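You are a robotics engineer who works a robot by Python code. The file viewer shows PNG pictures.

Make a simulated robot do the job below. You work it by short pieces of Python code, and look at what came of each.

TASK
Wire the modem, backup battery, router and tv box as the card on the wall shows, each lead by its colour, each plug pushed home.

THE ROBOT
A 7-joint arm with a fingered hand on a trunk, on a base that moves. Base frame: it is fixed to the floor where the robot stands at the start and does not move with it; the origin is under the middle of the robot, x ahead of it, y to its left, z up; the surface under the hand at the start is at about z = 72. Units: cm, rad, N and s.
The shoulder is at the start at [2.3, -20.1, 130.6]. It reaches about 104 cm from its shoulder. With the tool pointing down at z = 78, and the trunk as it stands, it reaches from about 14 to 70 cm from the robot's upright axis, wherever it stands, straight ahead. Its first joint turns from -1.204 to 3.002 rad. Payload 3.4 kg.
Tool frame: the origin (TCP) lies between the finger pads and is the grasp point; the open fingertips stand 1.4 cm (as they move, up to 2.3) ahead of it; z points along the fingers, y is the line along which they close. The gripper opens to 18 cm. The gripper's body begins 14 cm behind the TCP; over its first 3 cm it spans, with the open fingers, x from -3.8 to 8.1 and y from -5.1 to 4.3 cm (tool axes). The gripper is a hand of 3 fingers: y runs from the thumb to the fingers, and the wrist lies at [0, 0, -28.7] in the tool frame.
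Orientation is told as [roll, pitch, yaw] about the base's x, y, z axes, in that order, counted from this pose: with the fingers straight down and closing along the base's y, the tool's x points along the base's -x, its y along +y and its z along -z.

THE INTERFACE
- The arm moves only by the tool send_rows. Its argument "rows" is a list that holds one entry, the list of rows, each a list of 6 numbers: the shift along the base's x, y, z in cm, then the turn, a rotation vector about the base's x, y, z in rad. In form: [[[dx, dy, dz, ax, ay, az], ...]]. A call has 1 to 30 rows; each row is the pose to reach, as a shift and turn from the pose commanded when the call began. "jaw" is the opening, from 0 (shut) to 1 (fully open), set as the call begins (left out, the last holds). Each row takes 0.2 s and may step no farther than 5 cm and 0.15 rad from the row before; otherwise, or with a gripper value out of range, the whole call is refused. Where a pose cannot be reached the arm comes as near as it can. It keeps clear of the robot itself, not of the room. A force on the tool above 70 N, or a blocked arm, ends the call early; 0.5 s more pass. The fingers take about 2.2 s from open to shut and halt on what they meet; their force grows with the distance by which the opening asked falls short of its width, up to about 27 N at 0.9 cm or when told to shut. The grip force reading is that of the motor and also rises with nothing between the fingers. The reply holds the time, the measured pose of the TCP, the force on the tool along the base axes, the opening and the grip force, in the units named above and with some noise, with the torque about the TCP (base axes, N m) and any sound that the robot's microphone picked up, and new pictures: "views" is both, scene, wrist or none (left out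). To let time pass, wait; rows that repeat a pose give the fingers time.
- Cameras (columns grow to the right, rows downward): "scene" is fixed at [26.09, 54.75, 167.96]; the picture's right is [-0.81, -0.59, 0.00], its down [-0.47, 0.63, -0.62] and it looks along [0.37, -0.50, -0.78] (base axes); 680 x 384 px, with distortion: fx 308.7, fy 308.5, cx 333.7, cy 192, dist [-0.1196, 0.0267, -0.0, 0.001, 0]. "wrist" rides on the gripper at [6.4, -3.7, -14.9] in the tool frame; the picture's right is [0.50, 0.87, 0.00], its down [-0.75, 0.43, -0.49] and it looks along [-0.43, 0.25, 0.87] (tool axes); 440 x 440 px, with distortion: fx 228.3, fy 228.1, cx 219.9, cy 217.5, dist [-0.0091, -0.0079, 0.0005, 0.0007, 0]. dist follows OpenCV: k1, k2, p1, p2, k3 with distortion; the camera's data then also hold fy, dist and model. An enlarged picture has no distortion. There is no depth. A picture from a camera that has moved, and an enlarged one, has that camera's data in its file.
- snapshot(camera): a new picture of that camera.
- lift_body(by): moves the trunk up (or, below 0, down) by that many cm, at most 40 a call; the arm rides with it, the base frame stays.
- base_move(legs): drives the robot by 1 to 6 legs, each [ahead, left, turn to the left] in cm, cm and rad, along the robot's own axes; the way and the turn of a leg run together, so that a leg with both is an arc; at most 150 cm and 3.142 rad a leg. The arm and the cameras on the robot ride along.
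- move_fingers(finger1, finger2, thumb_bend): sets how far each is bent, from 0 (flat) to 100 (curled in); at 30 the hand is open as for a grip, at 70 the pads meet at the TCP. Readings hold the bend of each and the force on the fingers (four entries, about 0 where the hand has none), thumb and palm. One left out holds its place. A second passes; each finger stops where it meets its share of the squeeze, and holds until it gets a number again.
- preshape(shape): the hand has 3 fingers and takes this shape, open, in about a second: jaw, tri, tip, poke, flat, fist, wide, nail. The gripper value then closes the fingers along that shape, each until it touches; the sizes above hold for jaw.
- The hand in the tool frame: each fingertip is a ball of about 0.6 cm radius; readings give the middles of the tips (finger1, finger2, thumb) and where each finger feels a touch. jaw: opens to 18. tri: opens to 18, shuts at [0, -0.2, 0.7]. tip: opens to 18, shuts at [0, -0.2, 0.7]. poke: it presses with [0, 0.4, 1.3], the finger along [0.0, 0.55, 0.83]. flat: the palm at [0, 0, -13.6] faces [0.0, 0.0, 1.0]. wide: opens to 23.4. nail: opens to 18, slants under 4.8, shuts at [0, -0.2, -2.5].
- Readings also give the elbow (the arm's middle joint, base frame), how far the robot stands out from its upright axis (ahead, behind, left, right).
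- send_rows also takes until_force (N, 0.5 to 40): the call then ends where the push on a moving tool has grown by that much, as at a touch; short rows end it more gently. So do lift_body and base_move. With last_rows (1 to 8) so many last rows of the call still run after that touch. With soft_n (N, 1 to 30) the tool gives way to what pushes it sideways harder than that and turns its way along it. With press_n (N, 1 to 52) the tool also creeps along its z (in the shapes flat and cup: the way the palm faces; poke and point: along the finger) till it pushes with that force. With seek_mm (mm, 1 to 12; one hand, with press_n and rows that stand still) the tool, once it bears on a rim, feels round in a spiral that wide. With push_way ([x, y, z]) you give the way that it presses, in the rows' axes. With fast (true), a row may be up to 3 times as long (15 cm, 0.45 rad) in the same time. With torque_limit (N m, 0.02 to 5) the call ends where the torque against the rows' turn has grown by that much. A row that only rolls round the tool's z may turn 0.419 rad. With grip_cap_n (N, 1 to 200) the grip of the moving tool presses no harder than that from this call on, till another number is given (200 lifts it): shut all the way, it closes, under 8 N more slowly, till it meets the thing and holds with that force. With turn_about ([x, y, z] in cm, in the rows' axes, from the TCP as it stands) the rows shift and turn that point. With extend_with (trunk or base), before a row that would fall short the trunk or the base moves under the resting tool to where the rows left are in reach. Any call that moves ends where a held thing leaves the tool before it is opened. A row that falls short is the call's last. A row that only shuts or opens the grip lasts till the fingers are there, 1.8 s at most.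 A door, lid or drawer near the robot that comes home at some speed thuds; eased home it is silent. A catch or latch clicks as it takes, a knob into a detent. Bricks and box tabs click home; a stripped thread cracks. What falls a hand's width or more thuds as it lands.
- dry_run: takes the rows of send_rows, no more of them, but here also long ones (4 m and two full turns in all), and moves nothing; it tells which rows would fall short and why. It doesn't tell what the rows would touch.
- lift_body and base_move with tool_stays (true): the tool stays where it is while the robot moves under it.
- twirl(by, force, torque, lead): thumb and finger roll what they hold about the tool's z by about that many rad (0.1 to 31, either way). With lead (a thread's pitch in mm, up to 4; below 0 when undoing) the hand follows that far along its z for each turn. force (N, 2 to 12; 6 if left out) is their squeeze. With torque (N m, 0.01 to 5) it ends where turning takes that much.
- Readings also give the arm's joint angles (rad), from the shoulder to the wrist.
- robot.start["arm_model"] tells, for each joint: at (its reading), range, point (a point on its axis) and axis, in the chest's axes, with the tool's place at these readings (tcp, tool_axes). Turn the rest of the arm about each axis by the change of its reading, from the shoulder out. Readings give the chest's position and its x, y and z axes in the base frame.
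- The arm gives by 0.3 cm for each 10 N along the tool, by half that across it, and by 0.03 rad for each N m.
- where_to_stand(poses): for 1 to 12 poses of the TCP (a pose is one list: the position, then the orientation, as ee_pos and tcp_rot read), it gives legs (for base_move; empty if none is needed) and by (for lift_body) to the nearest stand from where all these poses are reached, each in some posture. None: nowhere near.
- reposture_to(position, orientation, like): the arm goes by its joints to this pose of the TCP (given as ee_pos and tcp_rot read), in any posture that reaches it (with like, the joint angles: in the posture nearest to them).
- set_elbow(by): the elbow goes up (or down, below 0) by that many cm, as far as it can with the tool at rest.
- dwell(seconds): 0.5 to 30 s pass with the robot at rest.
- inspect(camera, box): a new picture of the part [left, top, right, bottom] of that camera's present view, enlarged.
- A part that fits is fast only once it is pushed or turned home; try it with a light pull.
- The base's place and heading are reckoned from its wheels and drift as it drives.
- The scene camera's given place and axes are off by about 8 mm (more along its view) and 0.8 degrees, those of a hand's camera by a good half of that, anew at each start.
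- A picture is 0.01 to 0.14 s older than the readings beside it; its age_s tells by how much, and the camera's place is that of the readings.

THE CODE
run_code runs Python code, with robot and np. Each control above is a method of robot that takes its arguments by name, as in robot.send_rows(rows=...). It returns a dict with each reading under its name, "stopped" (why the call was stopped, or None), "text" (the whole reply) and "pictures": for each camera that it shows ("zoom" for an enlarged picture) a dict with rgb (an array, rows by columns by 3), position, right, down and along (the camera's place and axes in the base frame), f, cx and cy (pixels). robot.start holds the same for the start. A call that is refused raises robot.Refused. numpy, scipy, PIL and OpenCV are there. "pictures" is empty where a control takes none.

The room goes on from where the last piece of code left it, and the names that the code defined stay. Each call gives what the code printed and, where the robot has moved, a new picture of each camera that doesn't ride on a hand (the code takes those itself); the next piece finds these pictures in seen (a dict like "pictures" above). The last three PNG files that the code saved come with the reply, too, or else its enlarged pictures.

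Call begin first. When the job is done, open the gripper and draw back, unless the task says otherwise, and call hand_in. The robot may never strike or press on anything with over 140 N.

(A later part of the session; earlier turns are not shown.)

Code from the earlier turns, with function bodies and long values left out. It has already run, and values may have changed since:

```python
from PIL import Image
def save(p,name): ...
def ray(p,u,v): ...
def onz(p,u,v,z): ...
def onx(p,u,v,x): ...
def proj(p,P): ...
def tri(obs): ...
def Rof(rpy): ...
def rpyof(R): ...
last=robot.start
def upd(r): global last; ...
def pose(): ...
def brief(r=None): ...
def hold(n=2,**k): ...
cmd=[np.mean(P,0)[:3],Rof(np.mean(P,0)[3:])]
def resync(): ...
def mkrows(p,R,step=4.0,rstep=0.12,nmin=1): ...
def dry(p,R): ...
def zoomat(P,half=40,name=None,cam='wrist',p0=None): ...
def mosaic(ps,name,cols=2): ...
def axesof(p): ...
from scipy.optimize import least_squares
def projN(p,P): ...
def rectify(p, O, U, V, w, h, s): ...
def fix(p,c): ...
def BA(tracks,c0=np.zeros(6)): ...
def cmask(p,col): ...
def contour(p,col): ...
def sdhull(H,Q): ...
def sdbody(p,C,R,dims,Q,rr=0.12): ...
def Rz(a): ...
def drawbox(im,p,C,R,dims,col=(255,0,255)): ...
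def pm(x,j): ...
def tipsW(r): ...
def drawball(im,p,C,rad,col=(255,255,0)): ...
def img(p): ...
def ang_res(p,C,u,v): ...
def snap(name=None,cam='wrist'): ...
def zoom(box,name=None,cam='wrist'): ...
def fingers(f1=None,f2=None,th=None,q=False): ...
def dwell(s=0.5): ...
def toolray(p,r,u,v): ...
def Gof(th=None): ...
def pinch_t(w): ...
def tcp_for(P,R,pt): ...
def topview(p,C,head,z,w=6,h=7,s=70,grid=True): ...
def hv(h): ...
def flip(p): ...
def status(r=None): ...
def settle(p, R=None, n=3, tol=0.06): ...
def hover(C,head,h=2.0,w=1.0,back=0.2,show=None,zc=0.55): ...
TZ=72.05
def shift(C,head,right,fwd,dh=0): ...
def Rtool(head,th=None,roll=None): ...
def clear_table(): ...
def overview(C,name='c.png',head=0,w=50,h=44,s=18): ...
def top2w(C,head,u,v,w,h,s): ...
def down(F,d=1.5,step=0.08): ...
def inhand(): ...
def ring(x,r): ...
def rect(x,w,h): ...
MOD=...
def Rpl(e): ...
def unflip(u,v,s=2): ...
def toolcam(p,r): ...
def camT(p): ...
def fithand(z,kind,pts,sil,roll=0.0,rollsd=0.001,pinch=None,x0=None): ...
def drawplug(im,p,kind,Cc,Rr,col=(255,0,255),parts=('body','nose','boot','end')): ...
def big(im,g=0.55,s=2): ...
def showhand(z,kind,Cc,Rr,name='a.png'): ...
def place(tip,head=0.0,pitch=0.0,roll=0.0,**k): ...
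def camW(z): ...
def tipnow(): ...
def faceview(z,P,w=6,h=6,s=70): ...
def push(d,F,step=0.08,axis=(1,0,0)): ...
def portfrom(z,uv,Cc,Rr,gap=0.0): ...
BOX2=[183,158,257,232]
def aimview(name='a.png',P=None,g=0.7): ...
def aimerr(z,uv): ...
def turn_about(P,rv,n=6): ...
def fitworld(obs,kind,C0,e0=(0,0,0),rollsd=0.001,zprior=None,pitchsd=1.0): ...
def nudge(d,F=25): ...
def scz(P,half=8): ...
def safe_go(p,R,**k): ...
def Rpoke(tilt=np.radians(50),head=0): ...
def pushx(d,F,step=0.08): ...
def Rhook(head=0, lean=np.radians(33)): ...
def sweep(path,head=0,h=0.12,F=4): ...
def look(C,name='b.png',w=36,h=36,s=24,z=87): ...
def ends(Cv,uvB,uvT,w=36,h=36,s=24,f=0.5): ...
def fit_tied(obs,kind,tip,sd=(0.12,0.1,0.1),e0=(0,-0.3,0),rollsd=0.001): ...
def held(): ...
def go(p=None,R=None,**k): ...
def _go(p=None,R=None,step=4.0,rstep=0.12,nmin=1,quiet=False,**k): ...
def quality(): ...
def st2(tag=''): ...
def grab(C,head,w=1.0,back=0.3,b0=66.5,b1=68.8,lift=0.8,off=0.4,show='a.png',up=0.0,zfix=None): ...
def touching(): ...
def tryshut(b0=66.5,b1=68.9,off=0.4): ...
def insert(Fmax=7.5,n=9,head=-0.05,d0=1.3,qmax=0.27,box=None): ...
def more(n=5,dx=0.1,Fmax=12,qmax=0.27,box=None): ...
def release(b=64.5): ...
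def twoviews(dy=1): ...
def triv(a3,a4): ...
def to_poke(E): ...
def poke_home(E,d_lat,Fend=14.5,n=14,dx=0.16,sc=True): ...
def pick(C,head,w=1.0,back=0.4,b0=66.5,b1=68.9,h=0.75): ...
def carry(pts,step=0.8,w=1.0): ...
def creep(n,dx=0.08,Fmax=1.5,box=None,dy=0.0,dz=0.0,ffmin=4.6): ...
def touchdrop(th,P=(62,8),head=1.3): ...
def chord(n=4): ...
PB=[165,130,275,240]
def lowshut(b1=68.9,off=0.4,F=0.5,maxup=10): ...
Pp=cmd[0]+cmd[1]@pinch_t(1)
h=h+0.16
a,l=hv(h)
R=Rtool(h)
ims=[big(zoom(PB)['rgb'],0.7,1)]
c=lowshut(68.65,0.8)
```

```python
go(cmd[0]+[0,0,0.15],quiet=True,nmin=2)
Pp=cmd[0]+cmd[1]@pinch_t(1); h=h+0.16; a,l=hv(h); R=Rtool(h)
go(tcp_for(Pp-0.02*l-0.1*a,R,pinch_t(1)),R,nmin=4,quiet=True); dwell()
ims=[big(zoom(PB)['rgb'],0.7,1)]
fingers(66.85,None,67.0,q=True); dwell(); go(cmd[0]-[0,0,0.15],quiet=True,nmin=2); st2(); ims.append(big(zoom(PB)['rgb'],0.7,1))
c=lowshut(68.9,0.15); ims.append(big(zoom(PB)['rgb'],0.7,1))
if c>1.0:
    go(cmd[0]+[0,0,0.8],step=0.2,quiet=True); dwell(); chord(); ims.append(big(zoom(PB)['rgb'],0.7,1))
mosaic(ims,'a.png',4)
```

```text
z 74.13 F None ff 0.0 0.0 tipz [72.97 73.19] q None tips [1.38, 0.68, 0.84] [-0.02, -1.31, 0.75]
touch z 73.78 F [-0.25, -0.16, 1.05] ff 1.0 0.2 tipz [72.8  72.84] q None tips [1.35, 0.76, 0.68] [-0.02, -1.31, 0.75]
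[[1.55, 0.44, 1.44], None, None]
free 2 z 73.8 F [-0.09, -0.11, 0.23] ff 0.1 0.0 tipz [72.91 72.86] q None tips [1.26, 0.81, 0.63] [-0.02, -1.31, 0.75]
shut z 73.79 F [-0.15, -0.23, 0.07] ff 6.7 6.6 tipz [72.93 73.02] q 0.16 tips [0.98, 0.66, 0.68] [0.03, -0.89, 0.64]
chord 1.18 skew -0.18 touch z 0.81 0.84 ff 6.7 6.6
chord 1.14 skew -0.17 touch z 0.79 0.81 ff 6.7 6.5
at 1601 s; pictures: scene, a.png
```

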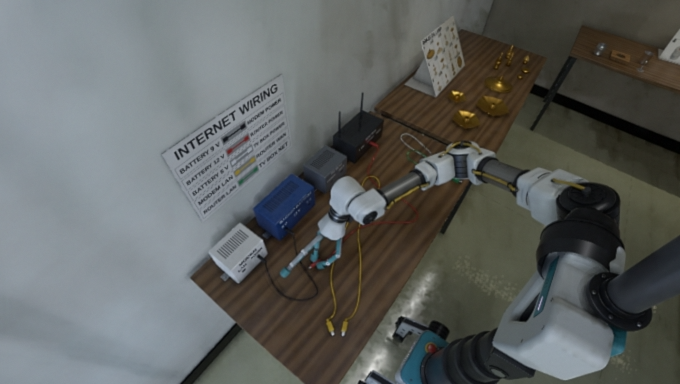

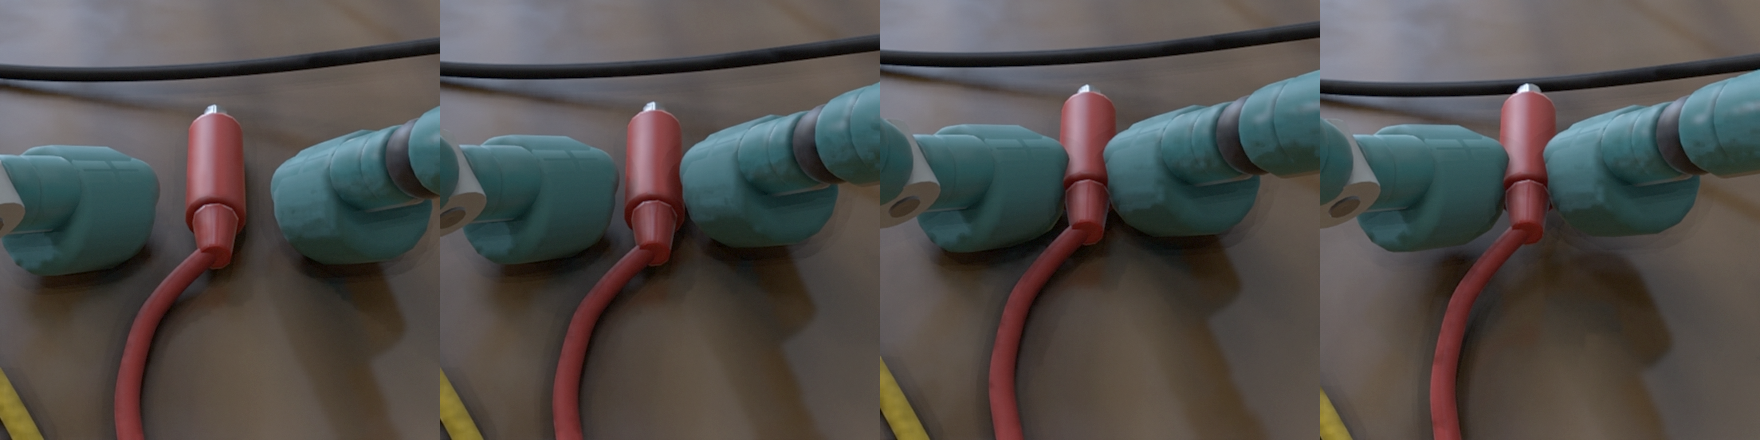

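```python
ok=carry([((57.5,22.5,76.8),h),((58,18,76.8),0.6),((61,15,76.8),0.0),((67.5,15.0,76.8),-0.0)],step=0.8)
chord(); zB=zoom(BOX2); Image.fromarray(big(zB['rgb'],0.6)).save('b.png')
```

```text
z 77.74 F [-0.23, -0.2, 0.07] ff 6.5 6.4 tipz [76.81 76.96] q 0.1 tips [1.03, 0.62, 0.72] [0.0, -0.88, 0.67]
chord 1.18 skew -0.22 touch z 0.79 0.84 ff 6.5 6.4
at 1613 s; pictures: scene, b.png
```

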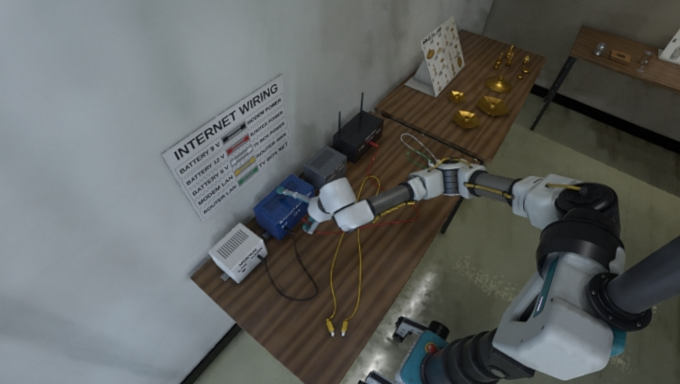

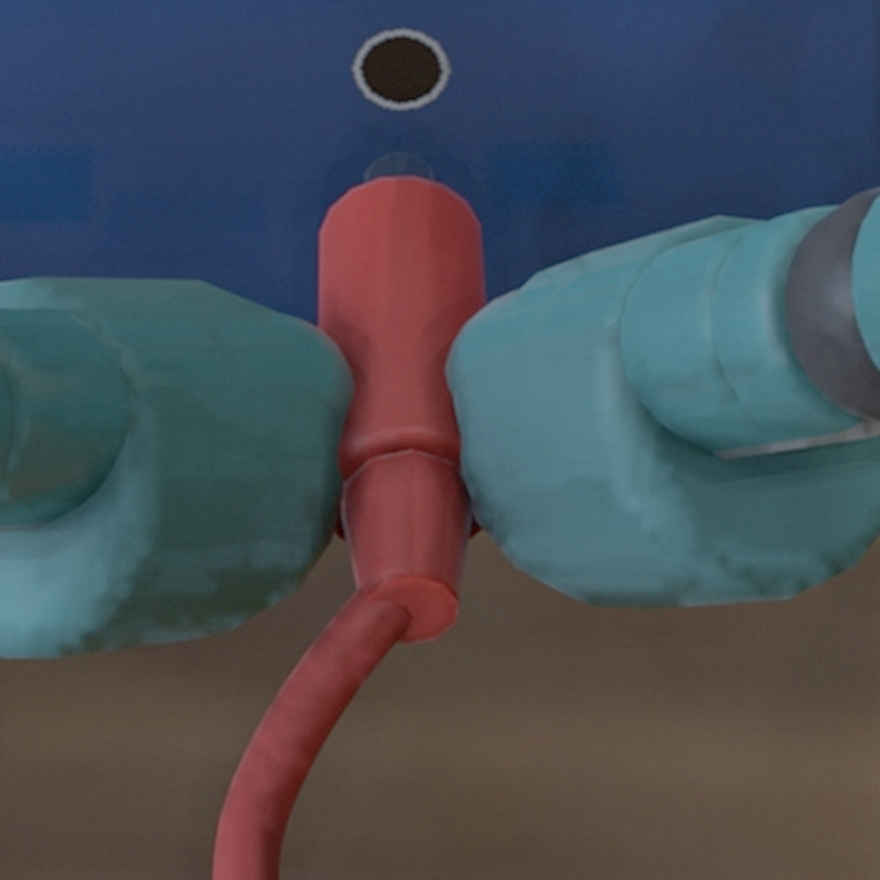

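```python
HC,HR=fithand(zB,'barrel',[((-2.3,0,0),(417,609)),((-1.4,0,0),(407,505))],[('body',(400,176)),('body',(319,240)),('body',(482,240)),('body',(486,300)),('body',(318,320)),('nose',(398,152)),('nose',(365,178)),('nose',(433,178))])
PORT=aimerr(zB,(402,69))
place(PORT+[-0.7,0,0],head=-0.03,nmin=4); dwell(); st2(); zD=aimview()
```

```text
in hand: offset [ 0.63 -0.11  0.06] roll,pitch,yaw [-0.0, -0.02, 0.027] res [0.9, 0.5, -1.0, -0.4, 1.0, 0.4, 0.4, 0.1, 0.4, -0.7, -1.2, -0.7, 0.8, -0.4, -0.0] sd [0.131, 0.008, 0.099, 0.001, 0.012, 0.005]
port [72.4  15.1  76.62] minus tip [ 1.75 -0.03 -0.24]
 z 77.67 F [-0.06, -0.01, -0.1] ff 6.5 6.3 tipz [76.77 76.87] q 0.1 tips [1.03, 0.62, 0.72] [0.0, -0.88, 0.67]
at 1615 s; pictures: scene, a.png
```

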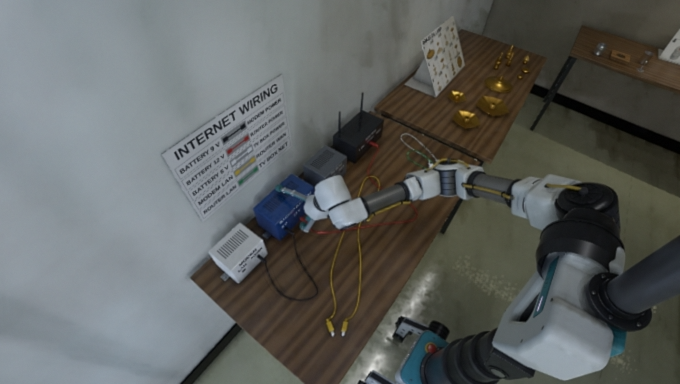

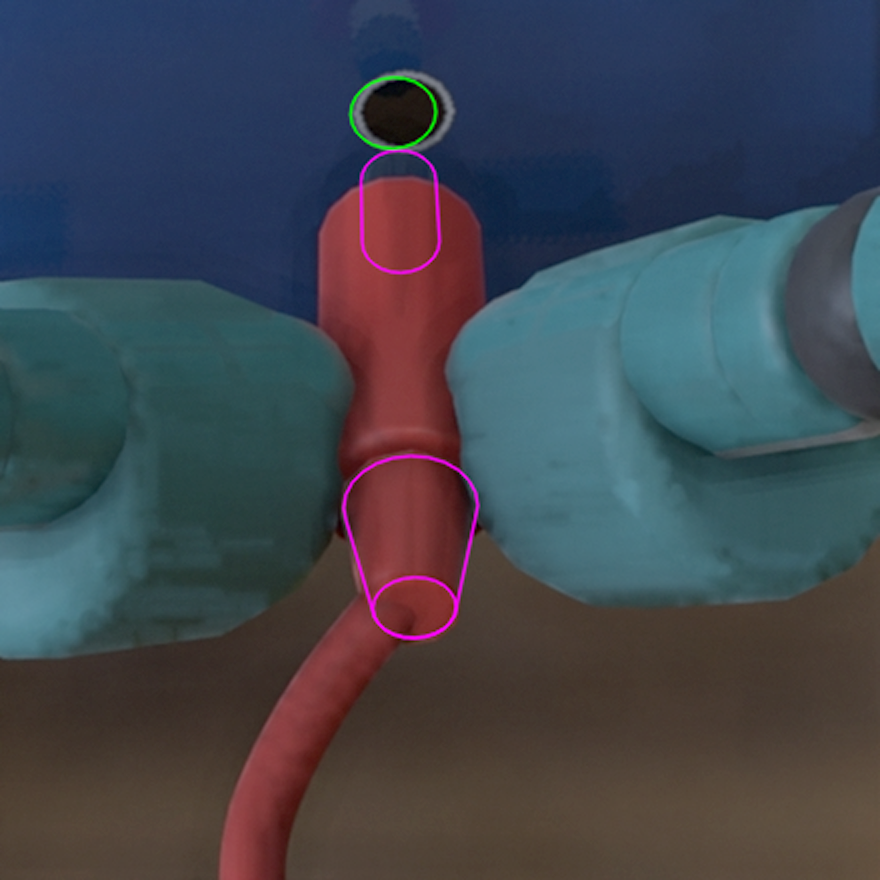

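```python
PORT[0]=72.28; PORT=aimerr(zD,(404,111))
place(PORT+[-0.3,0,0],head=-0.03,nmin=4); dwell()
creep(8,dx=0.08,Fmax=1.5,ffmin=5.3)
```

```text
port [72.28 15.02 76.71] minus tip [ 0.58 -0.08  0.09]
cmd [69.19 15.06 77.62] ee [69.1, 14.9, 77.66] F [0.19, -0.28, -0.11] ff 6.5 6.4 heard None touch [[0.89, 0.29, 0.85], [0.24, -0.55, 0.8]]
   depth -0.22 q 0.14 tips [1.03, 0.62, 0.72] [0.0, -0.88, 0.67]
cmd [69.27 15.06 77.62] ee [69.13, 14.91, 77.63] F [0.06, -0.3, -0.29] ff 6.6 6.4 heard None touch [[0.91, 0.29, 0.84], [0.19, -0.61, 0.82]]
   depth -0.14 q 0.14 tips [1.03, 0.62, 0.72] [0.0, -0.88, 0.67]
cmd [69.35 15.06 77.62] ee [69.35, 15.0, 77.71] F [0.17, -0.02, 0.32] ff 6.5 6.5 heard None touch [[0.92, 0.25, 0.82], [0.16, -0.6, 0.8]]
   depth -0.06 q 0.12 tips [1.03, 0.62, 0.72] [0.0, -0.88, 0.67]
cmd [69.43 15.06 77.62] ee [69.35, 15.0, 77.71] F [-0.09, 0.05, 0.13] ff 6.5 6.4 heard None touch [[0.93, 0.28, 0.82], [0.18, -0.62, 0.82]]
   depth 0.02 q 0.14 tips [1.03, 0.62, 0.72] [0.0, -0.88, 0.67]
cmd [69.51 15.06 77.62] ee [69.51, 15.04, 77.65] F [-0.51, 0.01, -0.3] ff 6.4 6.5 heard None touch [[0.81, 0.26, 0.78], [0.13, -0.59, 0.8]]
   depth 0.10 q 0.07 tips [1.03, 0.62, 0.72] [0.0, -0.88, 0.67]
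cmd [69.59 15.06 77.62] ee [69.64, 14.95, 77.65] F [-1.16, 0.09, -0.05] ff 6.6 6.5 heard None touch [[0.82, 0.36, 0.78], [0.24, -0.58, 0.73]]
   depth 0.18 q 0.03 tips [1.1, 0.55, 0.73] [0.0, -0.88, 0.67]
cmd [69.67 15.06 77.62] ee [69.58, 15.01, 77.69] F [-1.62, -0.33, 0.18] ff 6.4 6.6 heard None touch [[0.88, 0.26, 0.84], [0.23, -0.68, 0.78]]
   depth 0.26 q 0.06 tips [1.1, 0.55, 0.73] [-0.02, -0.97, 0.76]
at 1626 s; pictures: scene, a.png
```

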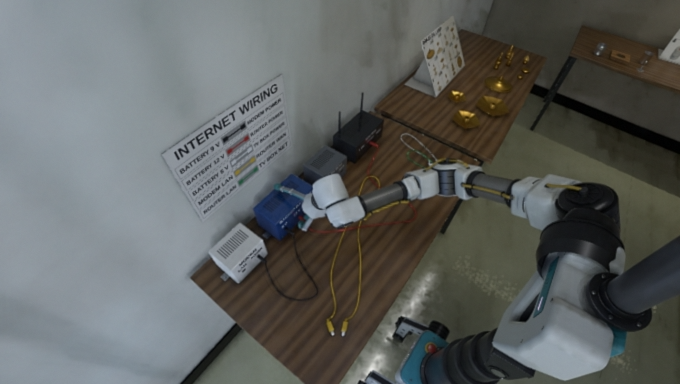

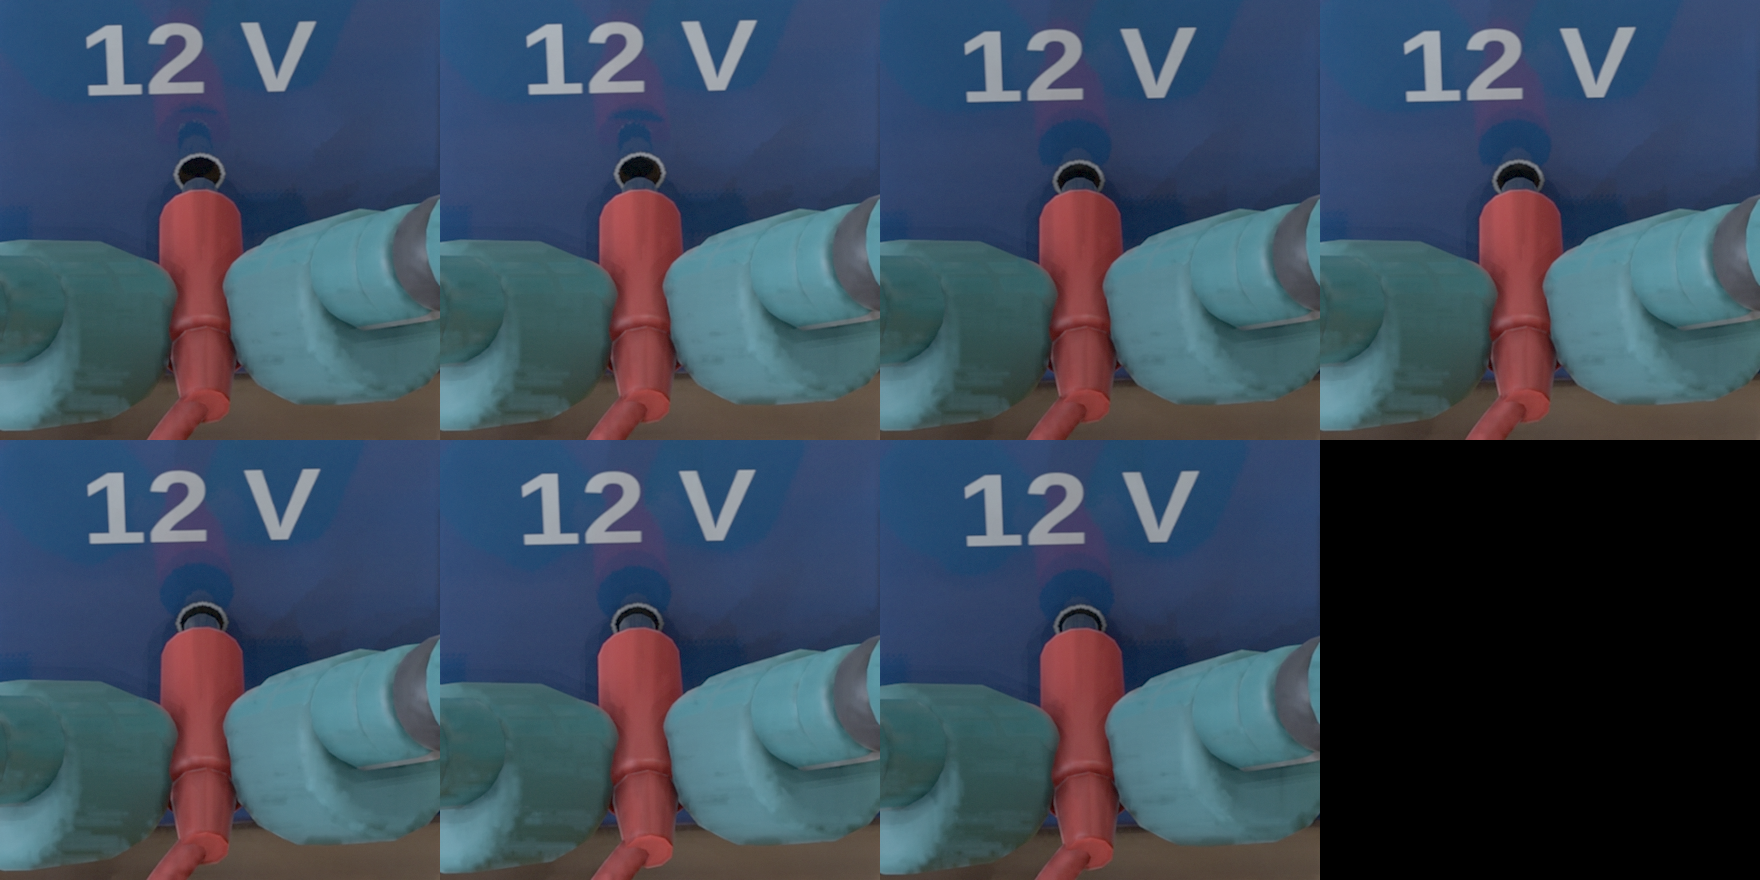

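```python
creep(9,dx=0.08,Fmax=5.0,ffmin=5.6,dy=0.012,dz=0.008)
```

```text
cmd [69.75 15.07 77.63] ee [69.76, 15.06, 77.69] F [-2.25, -0.04, 0.09] ff 6.2 6.6 heard None touch [[0.86, 0.21, 0.85], [0.18, -0.71, 0.77]]
   depth 0.34 q 0.06 tips [1.1, 0.55, 0.73] [-0.02, -0.97, 0.76]
cmd [69.83 15.08 77.64] ee [69.78, 14.9, 77.62] F [-2.56, -0.37, 0.07] ff 6.5 6.6 heard None touch [[0.93, 0.12, 0.8], [0.27, -0.69, 0.83]]
   depth 0.42 q 0.1 tips [1.1, 0.55, 0.73] [-0.02, -0.97, 0.76]
cmd [69.91 15.09 77.65] ee [69.86, 14.98, 77.68] F [-3.33, -0.25, 0.65] ff 6.2 6.6 heard None touch [[0.96, 0.18, 0.76], [0.2, -0.74, 0.86]]
   depth 0.50 q 0.12 tips [1.13, 0.56, 0.71] [-0.01, -0.98, 0.7]
cmd [69.99 15.1  77.66] ee [69.93, 14.98, 77.72] F [-3.52, -0.77, 0.11] ff 6.3 6.6 heard None touch [[0.88, 0.15, 0.76], [0.28, -0.72, 0.83]]
   depth 0.58 q 0.11 tips [1.13, 0.56, 0.71] [-0.01, -0.98, 0.7]
cmd [70.07 15.12 77.66] ee [69.96, 14.98, 77.7] F [-3.97, -0.83, -0.06] ff 6.3 6.6 heard None touch [[0.9, 0.11, 0.79], [0.32, -0.66, 0.83]]
   depth 0.66 q 0.13 tips [1.13, 0.56, 0.71] [-0.01, -0.98, 0.7]
cmd [70.15 15.13 77.67] ee [70.03, 15.2, 77.66] F [-4.65, -0.48, 0.19] ff 6.0 6.8 heard None touch [[0.87, 0.12, 0.85], [0.16, -0.71, 0.72]]
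   depth 0.74 q 0.07 tips [1.13, 0.56, 0.71] [-0.01, -0.98, 0.7]
cmd [70.23 15.14 77.68] ee [70.16, 15.11, 77.68] F [-4.85, -0.75, 0.61] ff 5.9 7.0 heard None touch [[0.97, 0.1, 0.77], [0.18, -0.71, 0.77]]
   depth 0.82 q 0.03 tips [1.14, 0.43, 0.8] [-0.01, -0.98, 0.7]
cmd [70.31 15.15 77.69] ee [70.15, 15.17, 77.69] F [-5.28, -0.68, 0.42] ff 5.6 6.7 heard None touch [[1.01, 0.1, 0.78], [0.19, -0.86, 0.78]]
   depth 0.90 q 0.1 tips [1.16, 0.41, 0.71] [-0.01, -0.98, 0.7]
at 1638 s; pictures: scene, a.png
```

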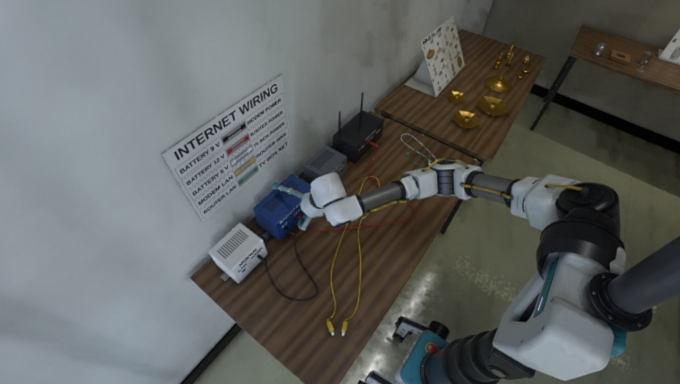

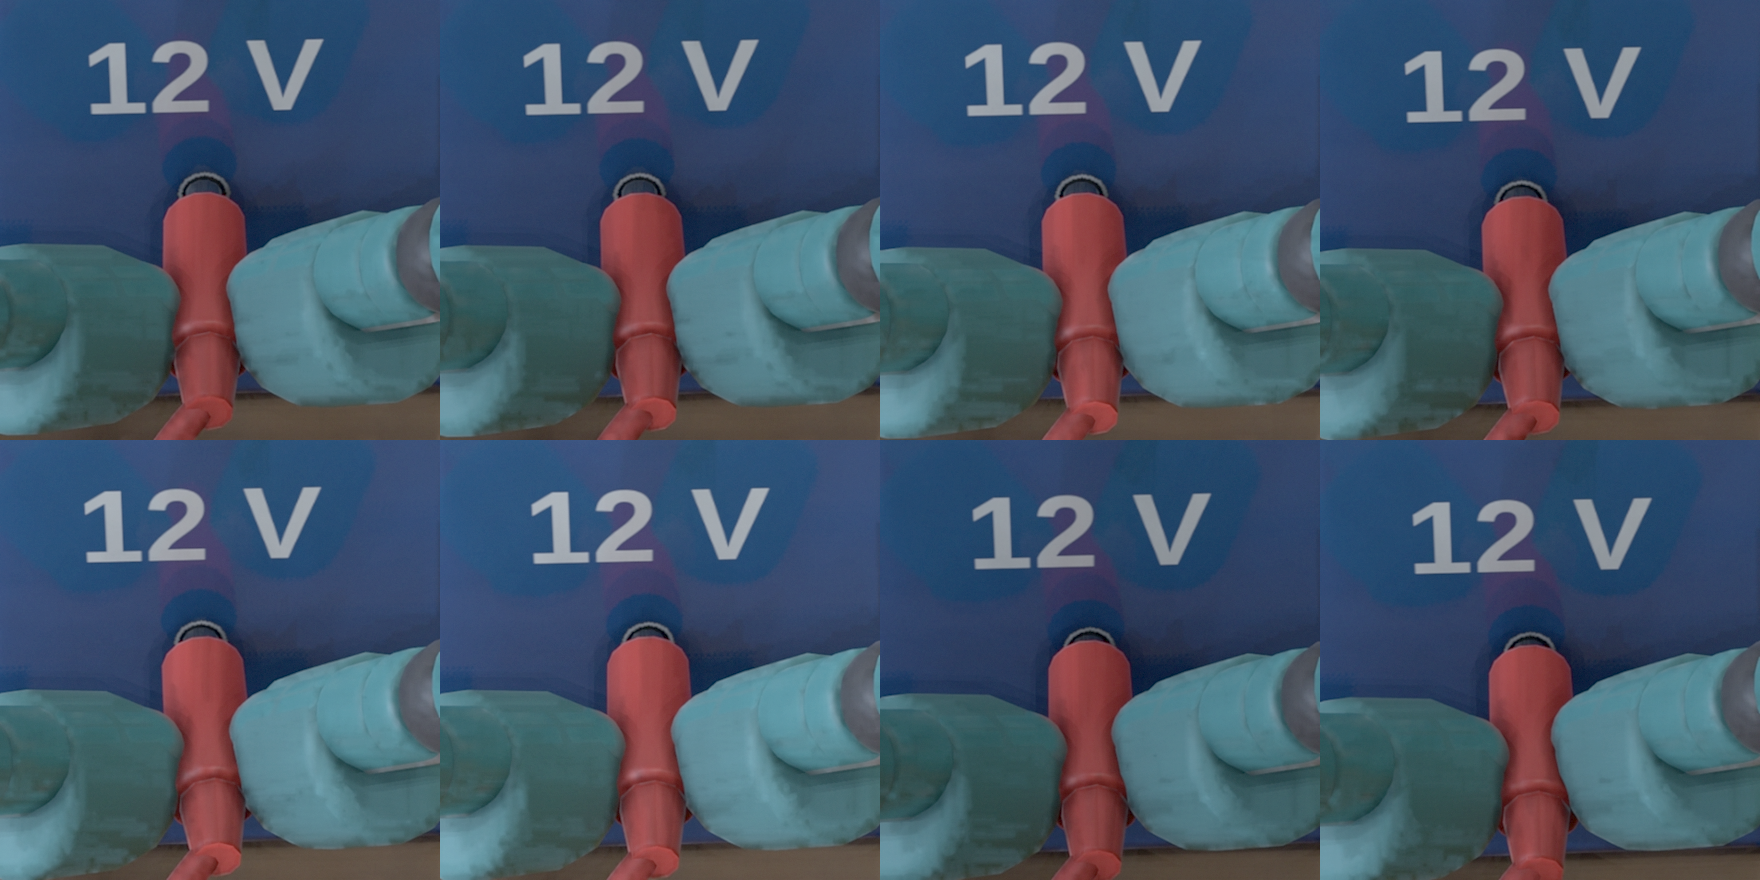

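```python
nudge([-0.15,-0.02,0.0]); nudge([-0.15,-0.02,0.0])
z1=release(); z3,z4=twoviews(-1)
```

```text
cmd [70.16 15.13 77.69] ee [70.1, 15.16, 77.69] F [-2.77, -0.86, 0.04] ff 5.3 6.3 heard None touch [[1.04, 0.08, 0.99], [0.37, -0.74, 0.92]]
cmd [70.01 15.11 77.69] ee [70.04, 15.08, 77.83] F [-1.07, 0.38, -0.26] ff 6.1 6.0 heard None touch [[0.96, 0.15, 0.93], [0.37, -0.71, 0.82]]
at 1652 s; pictures: scene, a.png
```

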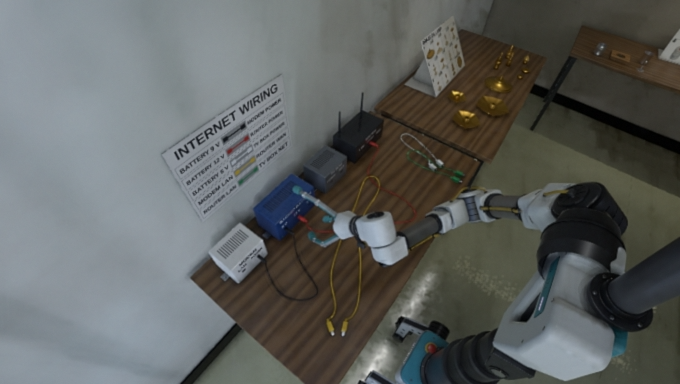

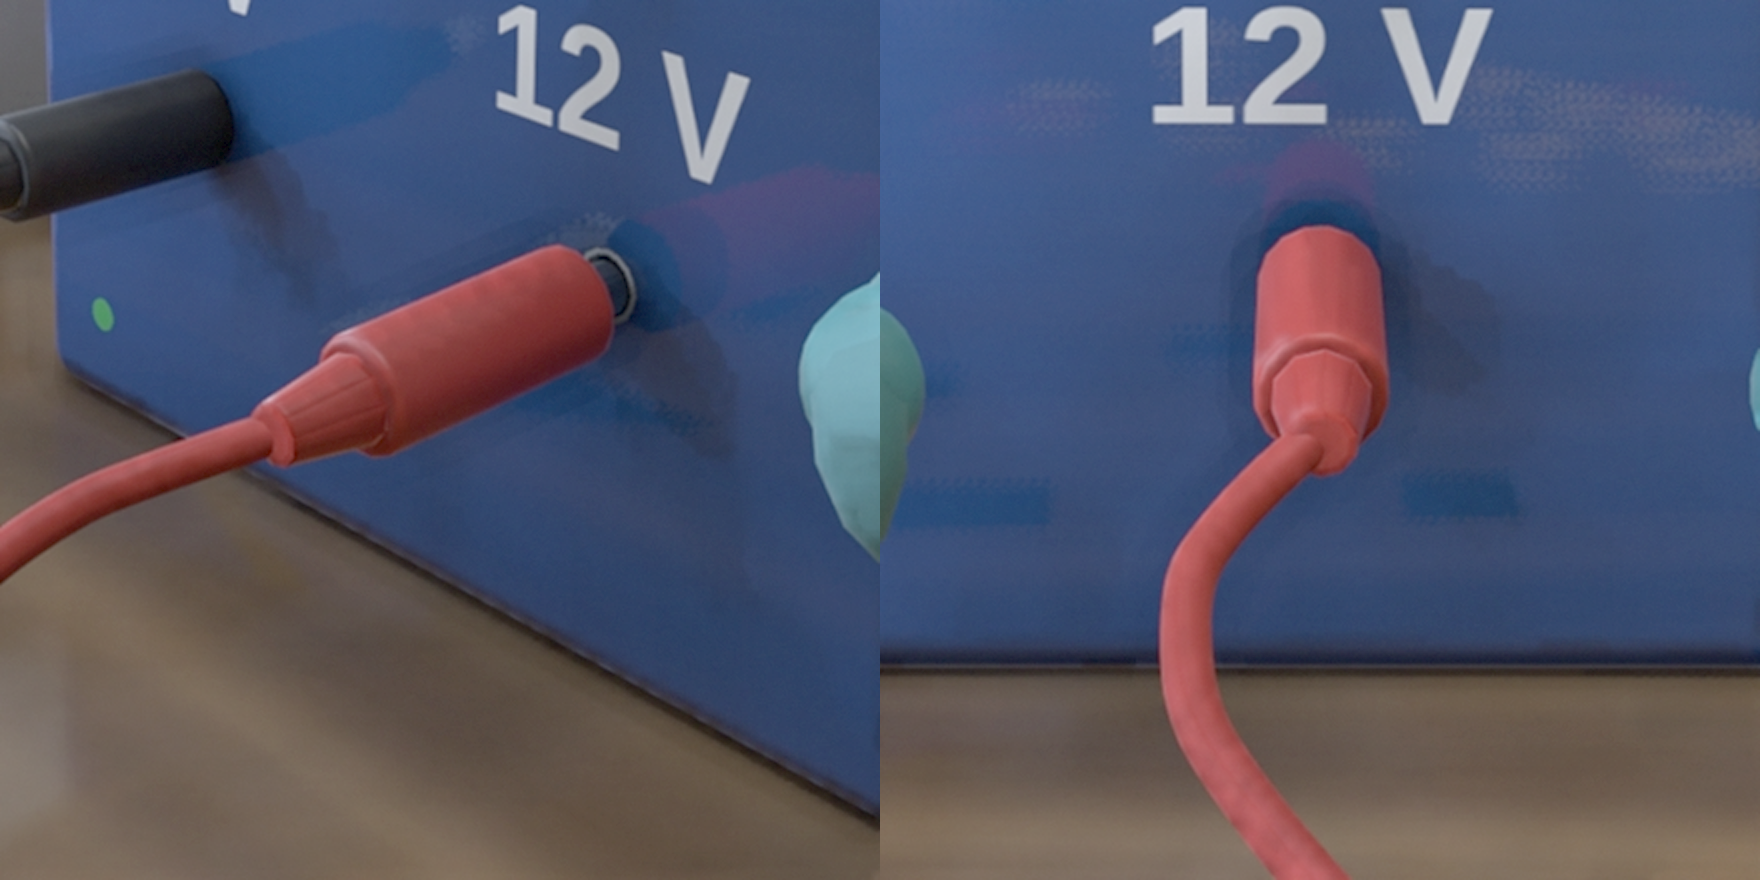

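```python
E=triv((274,434),(445,443)); print(E-PORT); zQ=to_poke(E); print(tipsW(last))
```

```text
[68.2  14.88 76.73] [0.01 0.01]
[-4.08 -0.14  0.02]
[[61.98 16.16 81.54]
 [62.   13.43 81.33]
 [65.73 14.8  77.45]]
at 1661 s; pictures: scene, a.png
```

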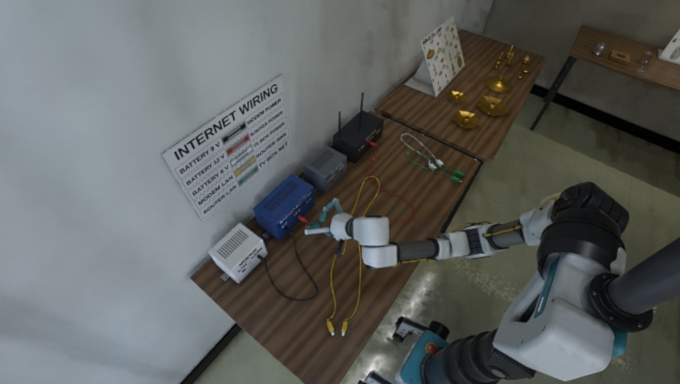

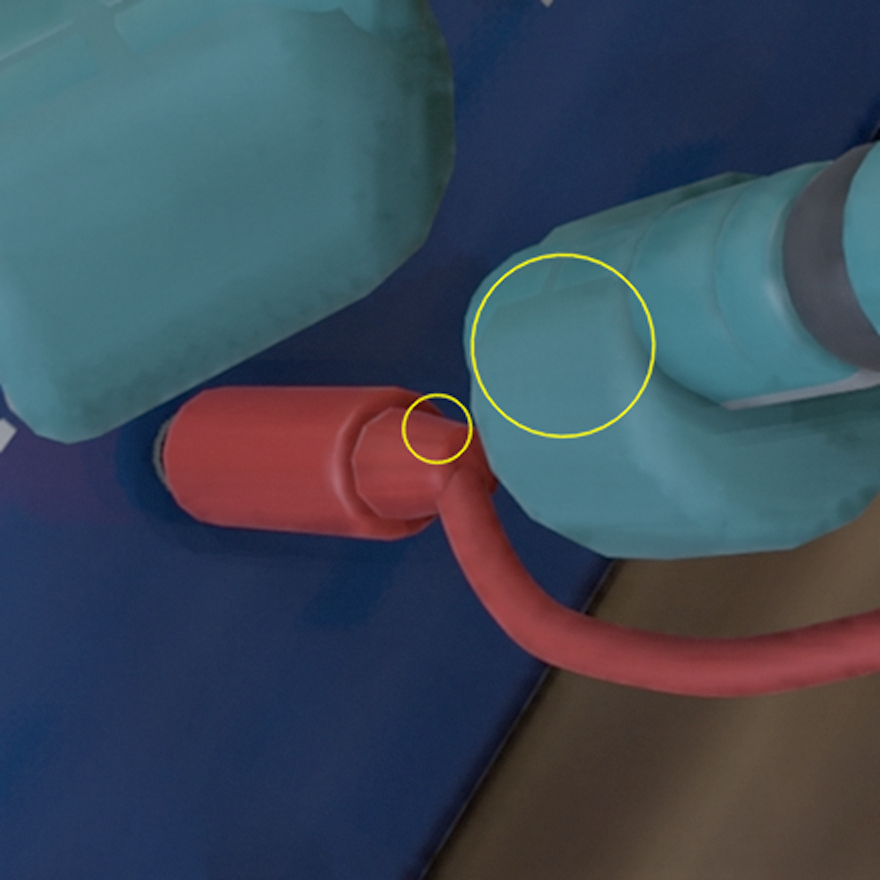

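```python
E2=onx(zQ,*unflip(471,446),E[0]); print(E2-E); poke_home(E2,(0.05,0.25))
```

```text
[ 0.   -0.08 -0.32]
push: stopped in row 17: the force on the tool changed b heard None None ee [67.06, 14.72, 77.0] F [-0.2, 0.1, 0.5] [-2.09, -0.13, -0.45] ff [0.0, 0.0, 0.0, 0.0, 1.3, 0.1] touch [None, None, [0.04, 0.31, 1.16]] tips [-0.06, 0.02, 0.82]
cmd [67.22 14.77 77.1 ] ee [67.18, 14.76, 77.01] F [-4.27, 0.04, -0.23] ff 0.0 3.2 heard None touch [None, [-0.02, 0.22, 1.05]]
cmd [67.38 14.77 77.2 ] ee [67.19, 14.87, 77.09] F [-6.22, -0.14, -0.51] ff 0.1 3.9 heard None touch [None, [0.08, 0.26, 1.18]]
cmd [67.54 14.77 77.25] ee [67.34, 14.95, 77.09] F [-8.47, -0.01, -0.27] ff 0.1 5.2 heard None touch [None, [0.05, 0.32, 1.1]]
cmd [67.7  14.77 77.25] ee [67.43, 14.99, 77.06] F [-9.64, -0.16, -0.1] ff 0.0 6.2 heard None touch [None, [-0.05, 0.16, 1.07]]
cmd [67.86 14.77 77.25] ee [67.55, 14.85, 77.1] F [-7.71, -0.64, -0.2] ff 0.1 4.3 heard snap touch [None, [0.07, 0.44, 0.96]]
cmd [68.02 14.77 77.25] ee [67.75, 14.99, 77.26] F [-8.48, -0.18, 0.32] ff 0.0 5.8 heard None touch [None, [0.04, 0.23, 1.04]]
cmd [68.18 14.77 77.25] ee [67.78, 14.97, 77.22] F [-11.81, -0.86, 0.66] ff 0.0 7.7 heard None touch [None, [-0.05, 0.2, 1.12]]
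cmd [68.34 14.77 77.25] ee [67.8, 14.95, 77.21] F [-14.76, -1.15, 0.3] ff 0.0 10.0 heard None touch [None, [-0.05, 0.26, 0.99]]
went 0.7399999999999949
at 1681 s; pictures: scene, a.png
```

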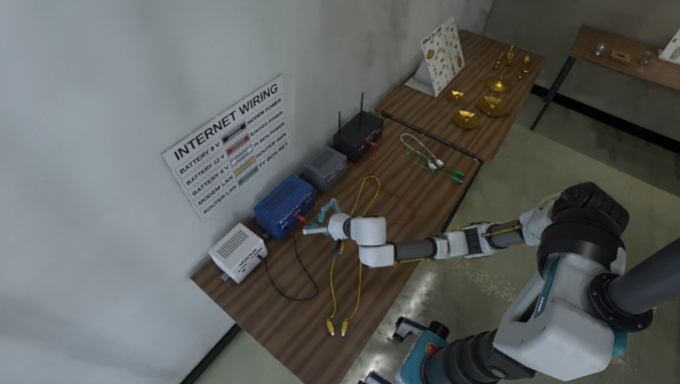

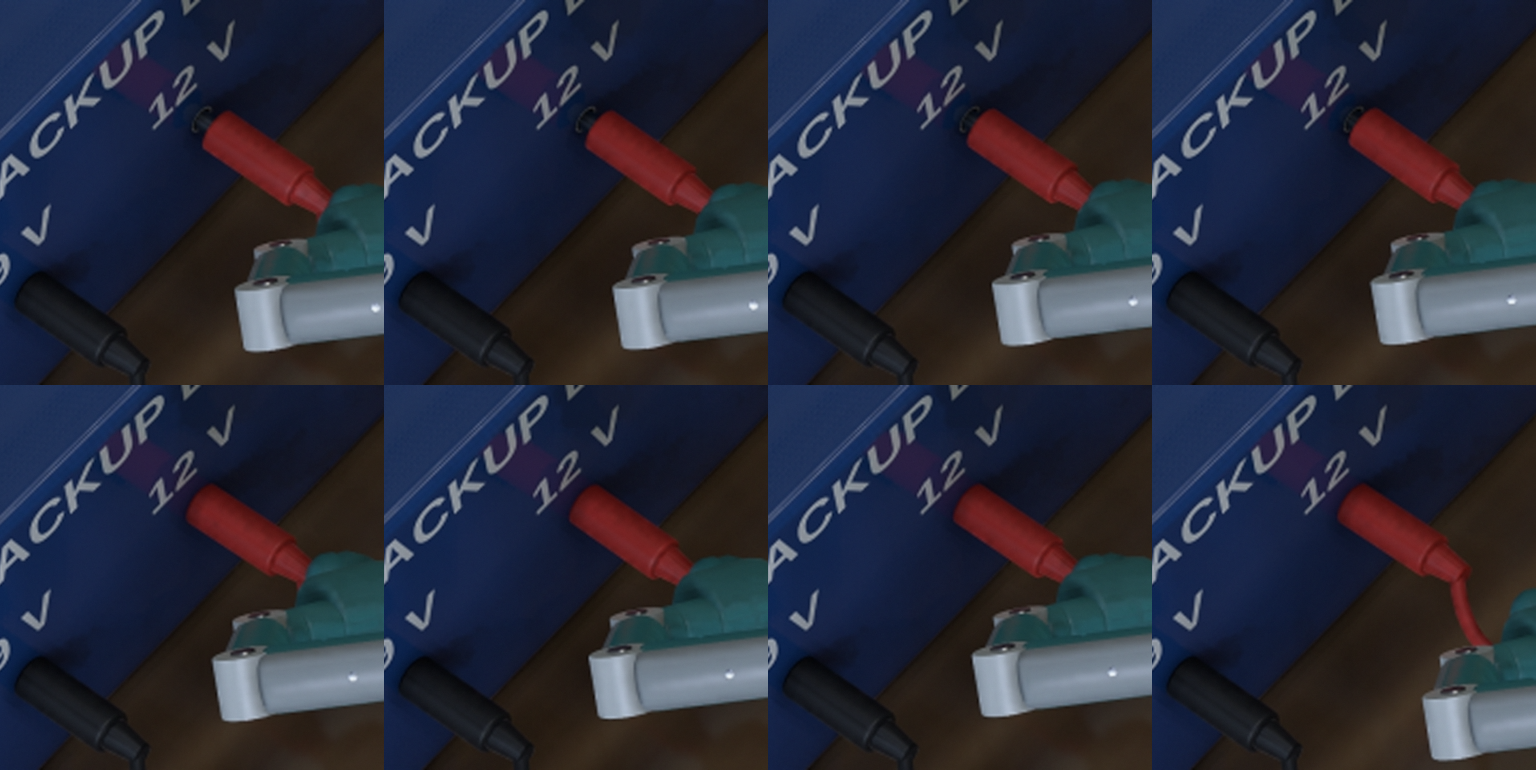

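```python
go(cmd[0]+[-3,0,7],step=1.5,quiet=True)
upd(robot.preshape(shape='tip')); dwell(1); resync()
Cv=np.array([42,34,TZ]); p=look(Cv,'b.png',w=30,h=26,s=32)
zt=zoomat([39.5,35.5,TZ+0.8],50)
fingers(50,0,50,q=True)
R=Rtool(0.3,np.radians(50),0); r=safe_go(tcp_for([33,34,79],R,pinch_t(1)),R,step=2,quiet=True); dwell()
zs=zoomat([39.5,35.5,TZ+0.8],50)
mosaic([big(zt['rgb'],0.8),big(zs['rgb'],0.8)],'a.png')
```

```text
at 1694 s; pictures: scene, b.png, a.png
```

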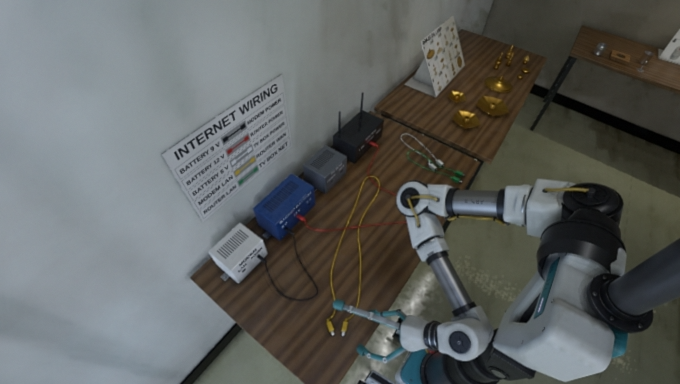

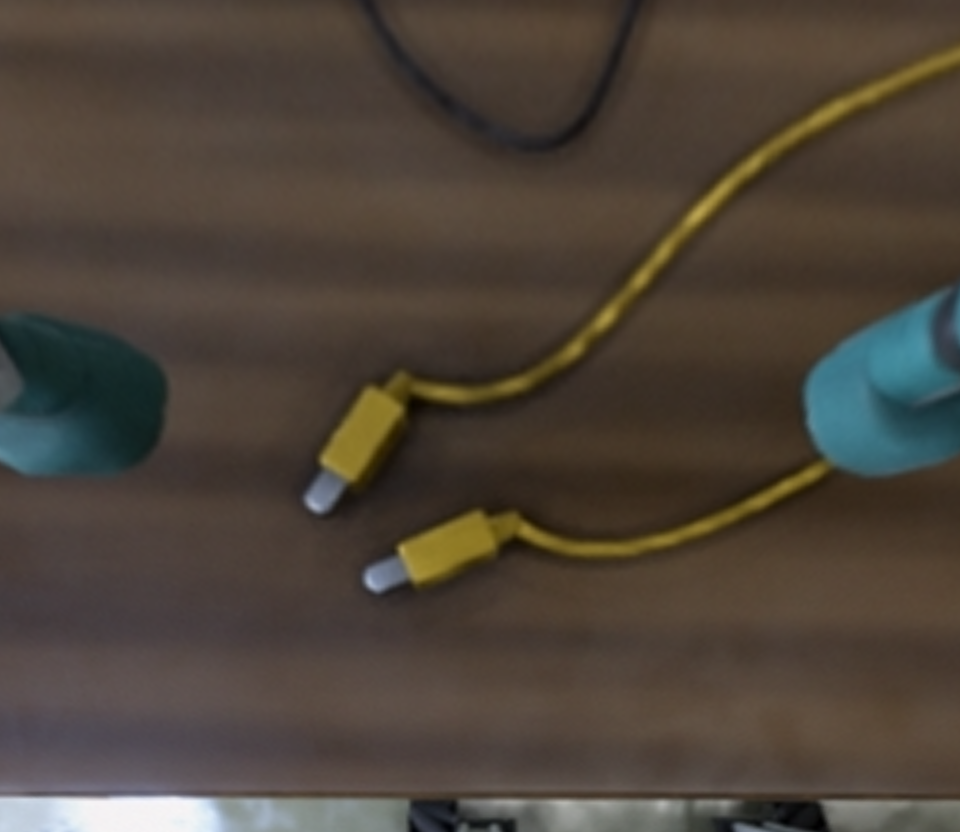

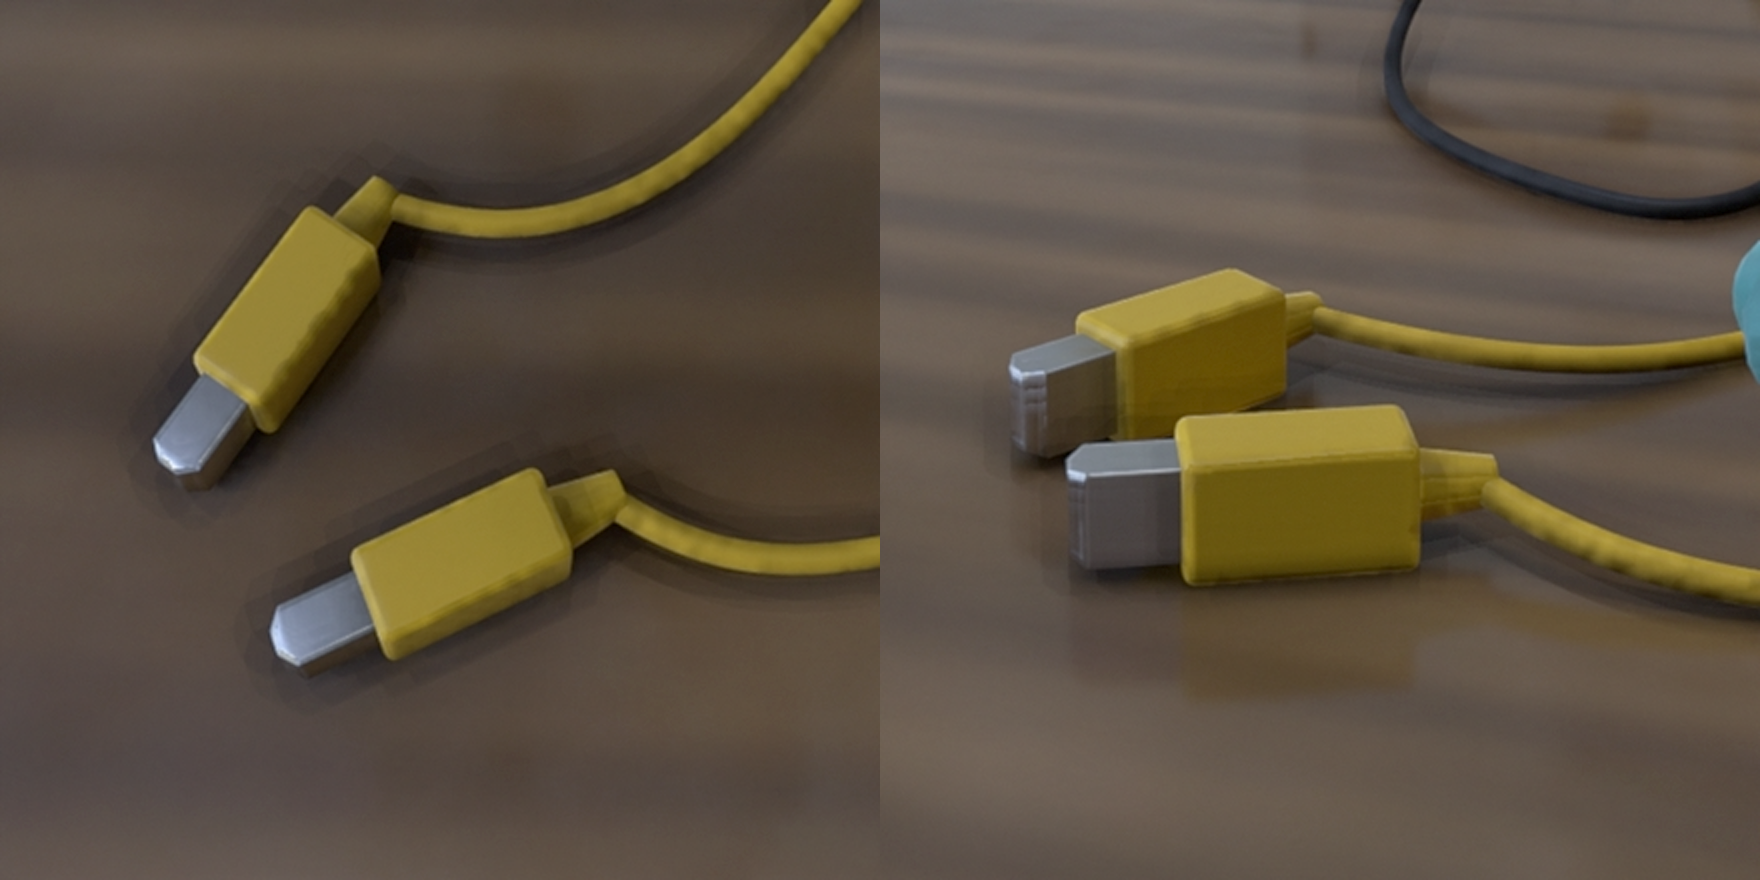

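```python
def mkbox(L,W,H,nl,nw,nh,bl=0.9,r0=0.42,r1=0.27,ch=0.17,rr=0.06):
    f=L/2
    body=np.vstack([rect(-f,W-2*rr,H-2*rr),rect(f,W-2*rr,H-2*rr)]+[rect(s*(f-rr),W,H-2*rr) for s in(1,-1)]+[rect(s*(f-rr),W-2*rr,H) for s in(1,-1)])
    nose=np.vstack([rect(f,nw,nh),rect(f+nl-ch,nw,nh),rect(f+nl,nw-ch,max(nh-2*ch,0.15))])
    return dict(body=body,nose=nose,boot=np.vstack([ring(-f,r0),ring(-f-bl,r1)]),end=ring(-f-bl,r1),tip=f+nl,front=f,dims=(L,W,H,nl,nw,nh))
obs=[(zt,[('body',(351,556)),('body',(440,507)),('body',(533,467)),('body',(545,476)),('body',(571,560)),('body',(480,620)),('body',(392,660)),('body',(367,605)),('nose',(320,585)),('nose',(270,630)),('nose',(340,662)),('nose',(302,676)),('nose',(280,604)),('end',(622,485))]),
     (zs,[('body',(400,412)),('body',(520,405)),('body',(539,500)),('body',(420,577)),('body',(301,540)),('body',(296,425)),('nose',(250,442)),('nose',(250,566)),('nose',(187,500)),('nose',(190,550)),('end',(618,470))])]
pts=[(zs,lambda d:(0,d[1]/2,d[2]/2),None)]
def f(x):
    M=mkbox(*x[4:10],bl=x[10]); Cc=np.array([x[0],x[1],TZ+x[5]/2+x[2]]); Rr=Rpl([np.pi/2,0,x[3]]); res=[]
    for q,sil in obs:
        s=q['f']/np.linalg.norm(Cc-q['position'])
        o=np.r_[x[11:13],0] if q is zs else np.zeros(3)
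        for part,(u,v) in sil: res.append(sdhull(projN(q,Cc+o+M[part]@Rr.T),np.array([unflip(u,v)]))[0]/s/0.02)
    # inner edges: the near top edge of the body and of the nose in the side view
    for (P0,P1,uv) in (((-1,x[5]/2-0.03,-x[6]/2+0.03),(1,x[5]/2-0.03,-x[6]/2+0.03),(420,457)),((1.5,x[8]/2,-x[9]/2),(2.3,x[8]/2,-x[9]/2),(250,471))):
        A,B=projN(zs,Cc+np.r_[x[11:13],0]+np.array([P0,P1])@Rr.T); d=(B-A)/np.linalg.norm(B-A); e=np.array(unflip(*uv))-A
        res.append((d[0]*e[1]-d[1]*e[0])/(zs['f']/25)/0.02)
    return np.r_[res,x[2]/0.15,x[11:13]/0.3]
s=least_squares(f,[37.6,34.8,0,np.radians(113),2.8,1.7,1.3,1.2,1.17,0.8,0.9,0,0]); print(s.x.round(3).tolist(),s.fun.round(1).tolist())
x=s.x; MOD['lan']=mkbox(*x[4:10],bl=x[10]); Cc=np.array([x[0],x[1],TZ+x[5]/2+x[2]]); Rr=Rpl([np.pi/2,0,x[3]])
mosaic([big(drawplug(img(zt),zt,'lan',Cc,Rr),0.8),big(drawplug(img(zs),zs,'lan',Cc+np.r_[x[11:13],0],Rr),0.8)],'a.png')
```

```text
[37.702, 34.994, 0.199, 1.972, 2.742, 1.546, 1.247, 1.291, 1.167, 0.753, 1.076, -0.04, 0.147] [-0.2, 0.8, -0.2, 1.5, -1.1, 0.4, 0.2, 0.6, 0.2, -0.4, 0.8, -0.8, -0.5, 1.0, -0.3, 0.4, -0.8, -0.9, -1.1, 0.5, -0.4, 0.5, 1.1, 0.0, -1.0, 0.3, -0.1, 1.3, -0.1, 0.5]
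at 1694 s; pictures: a.png
```

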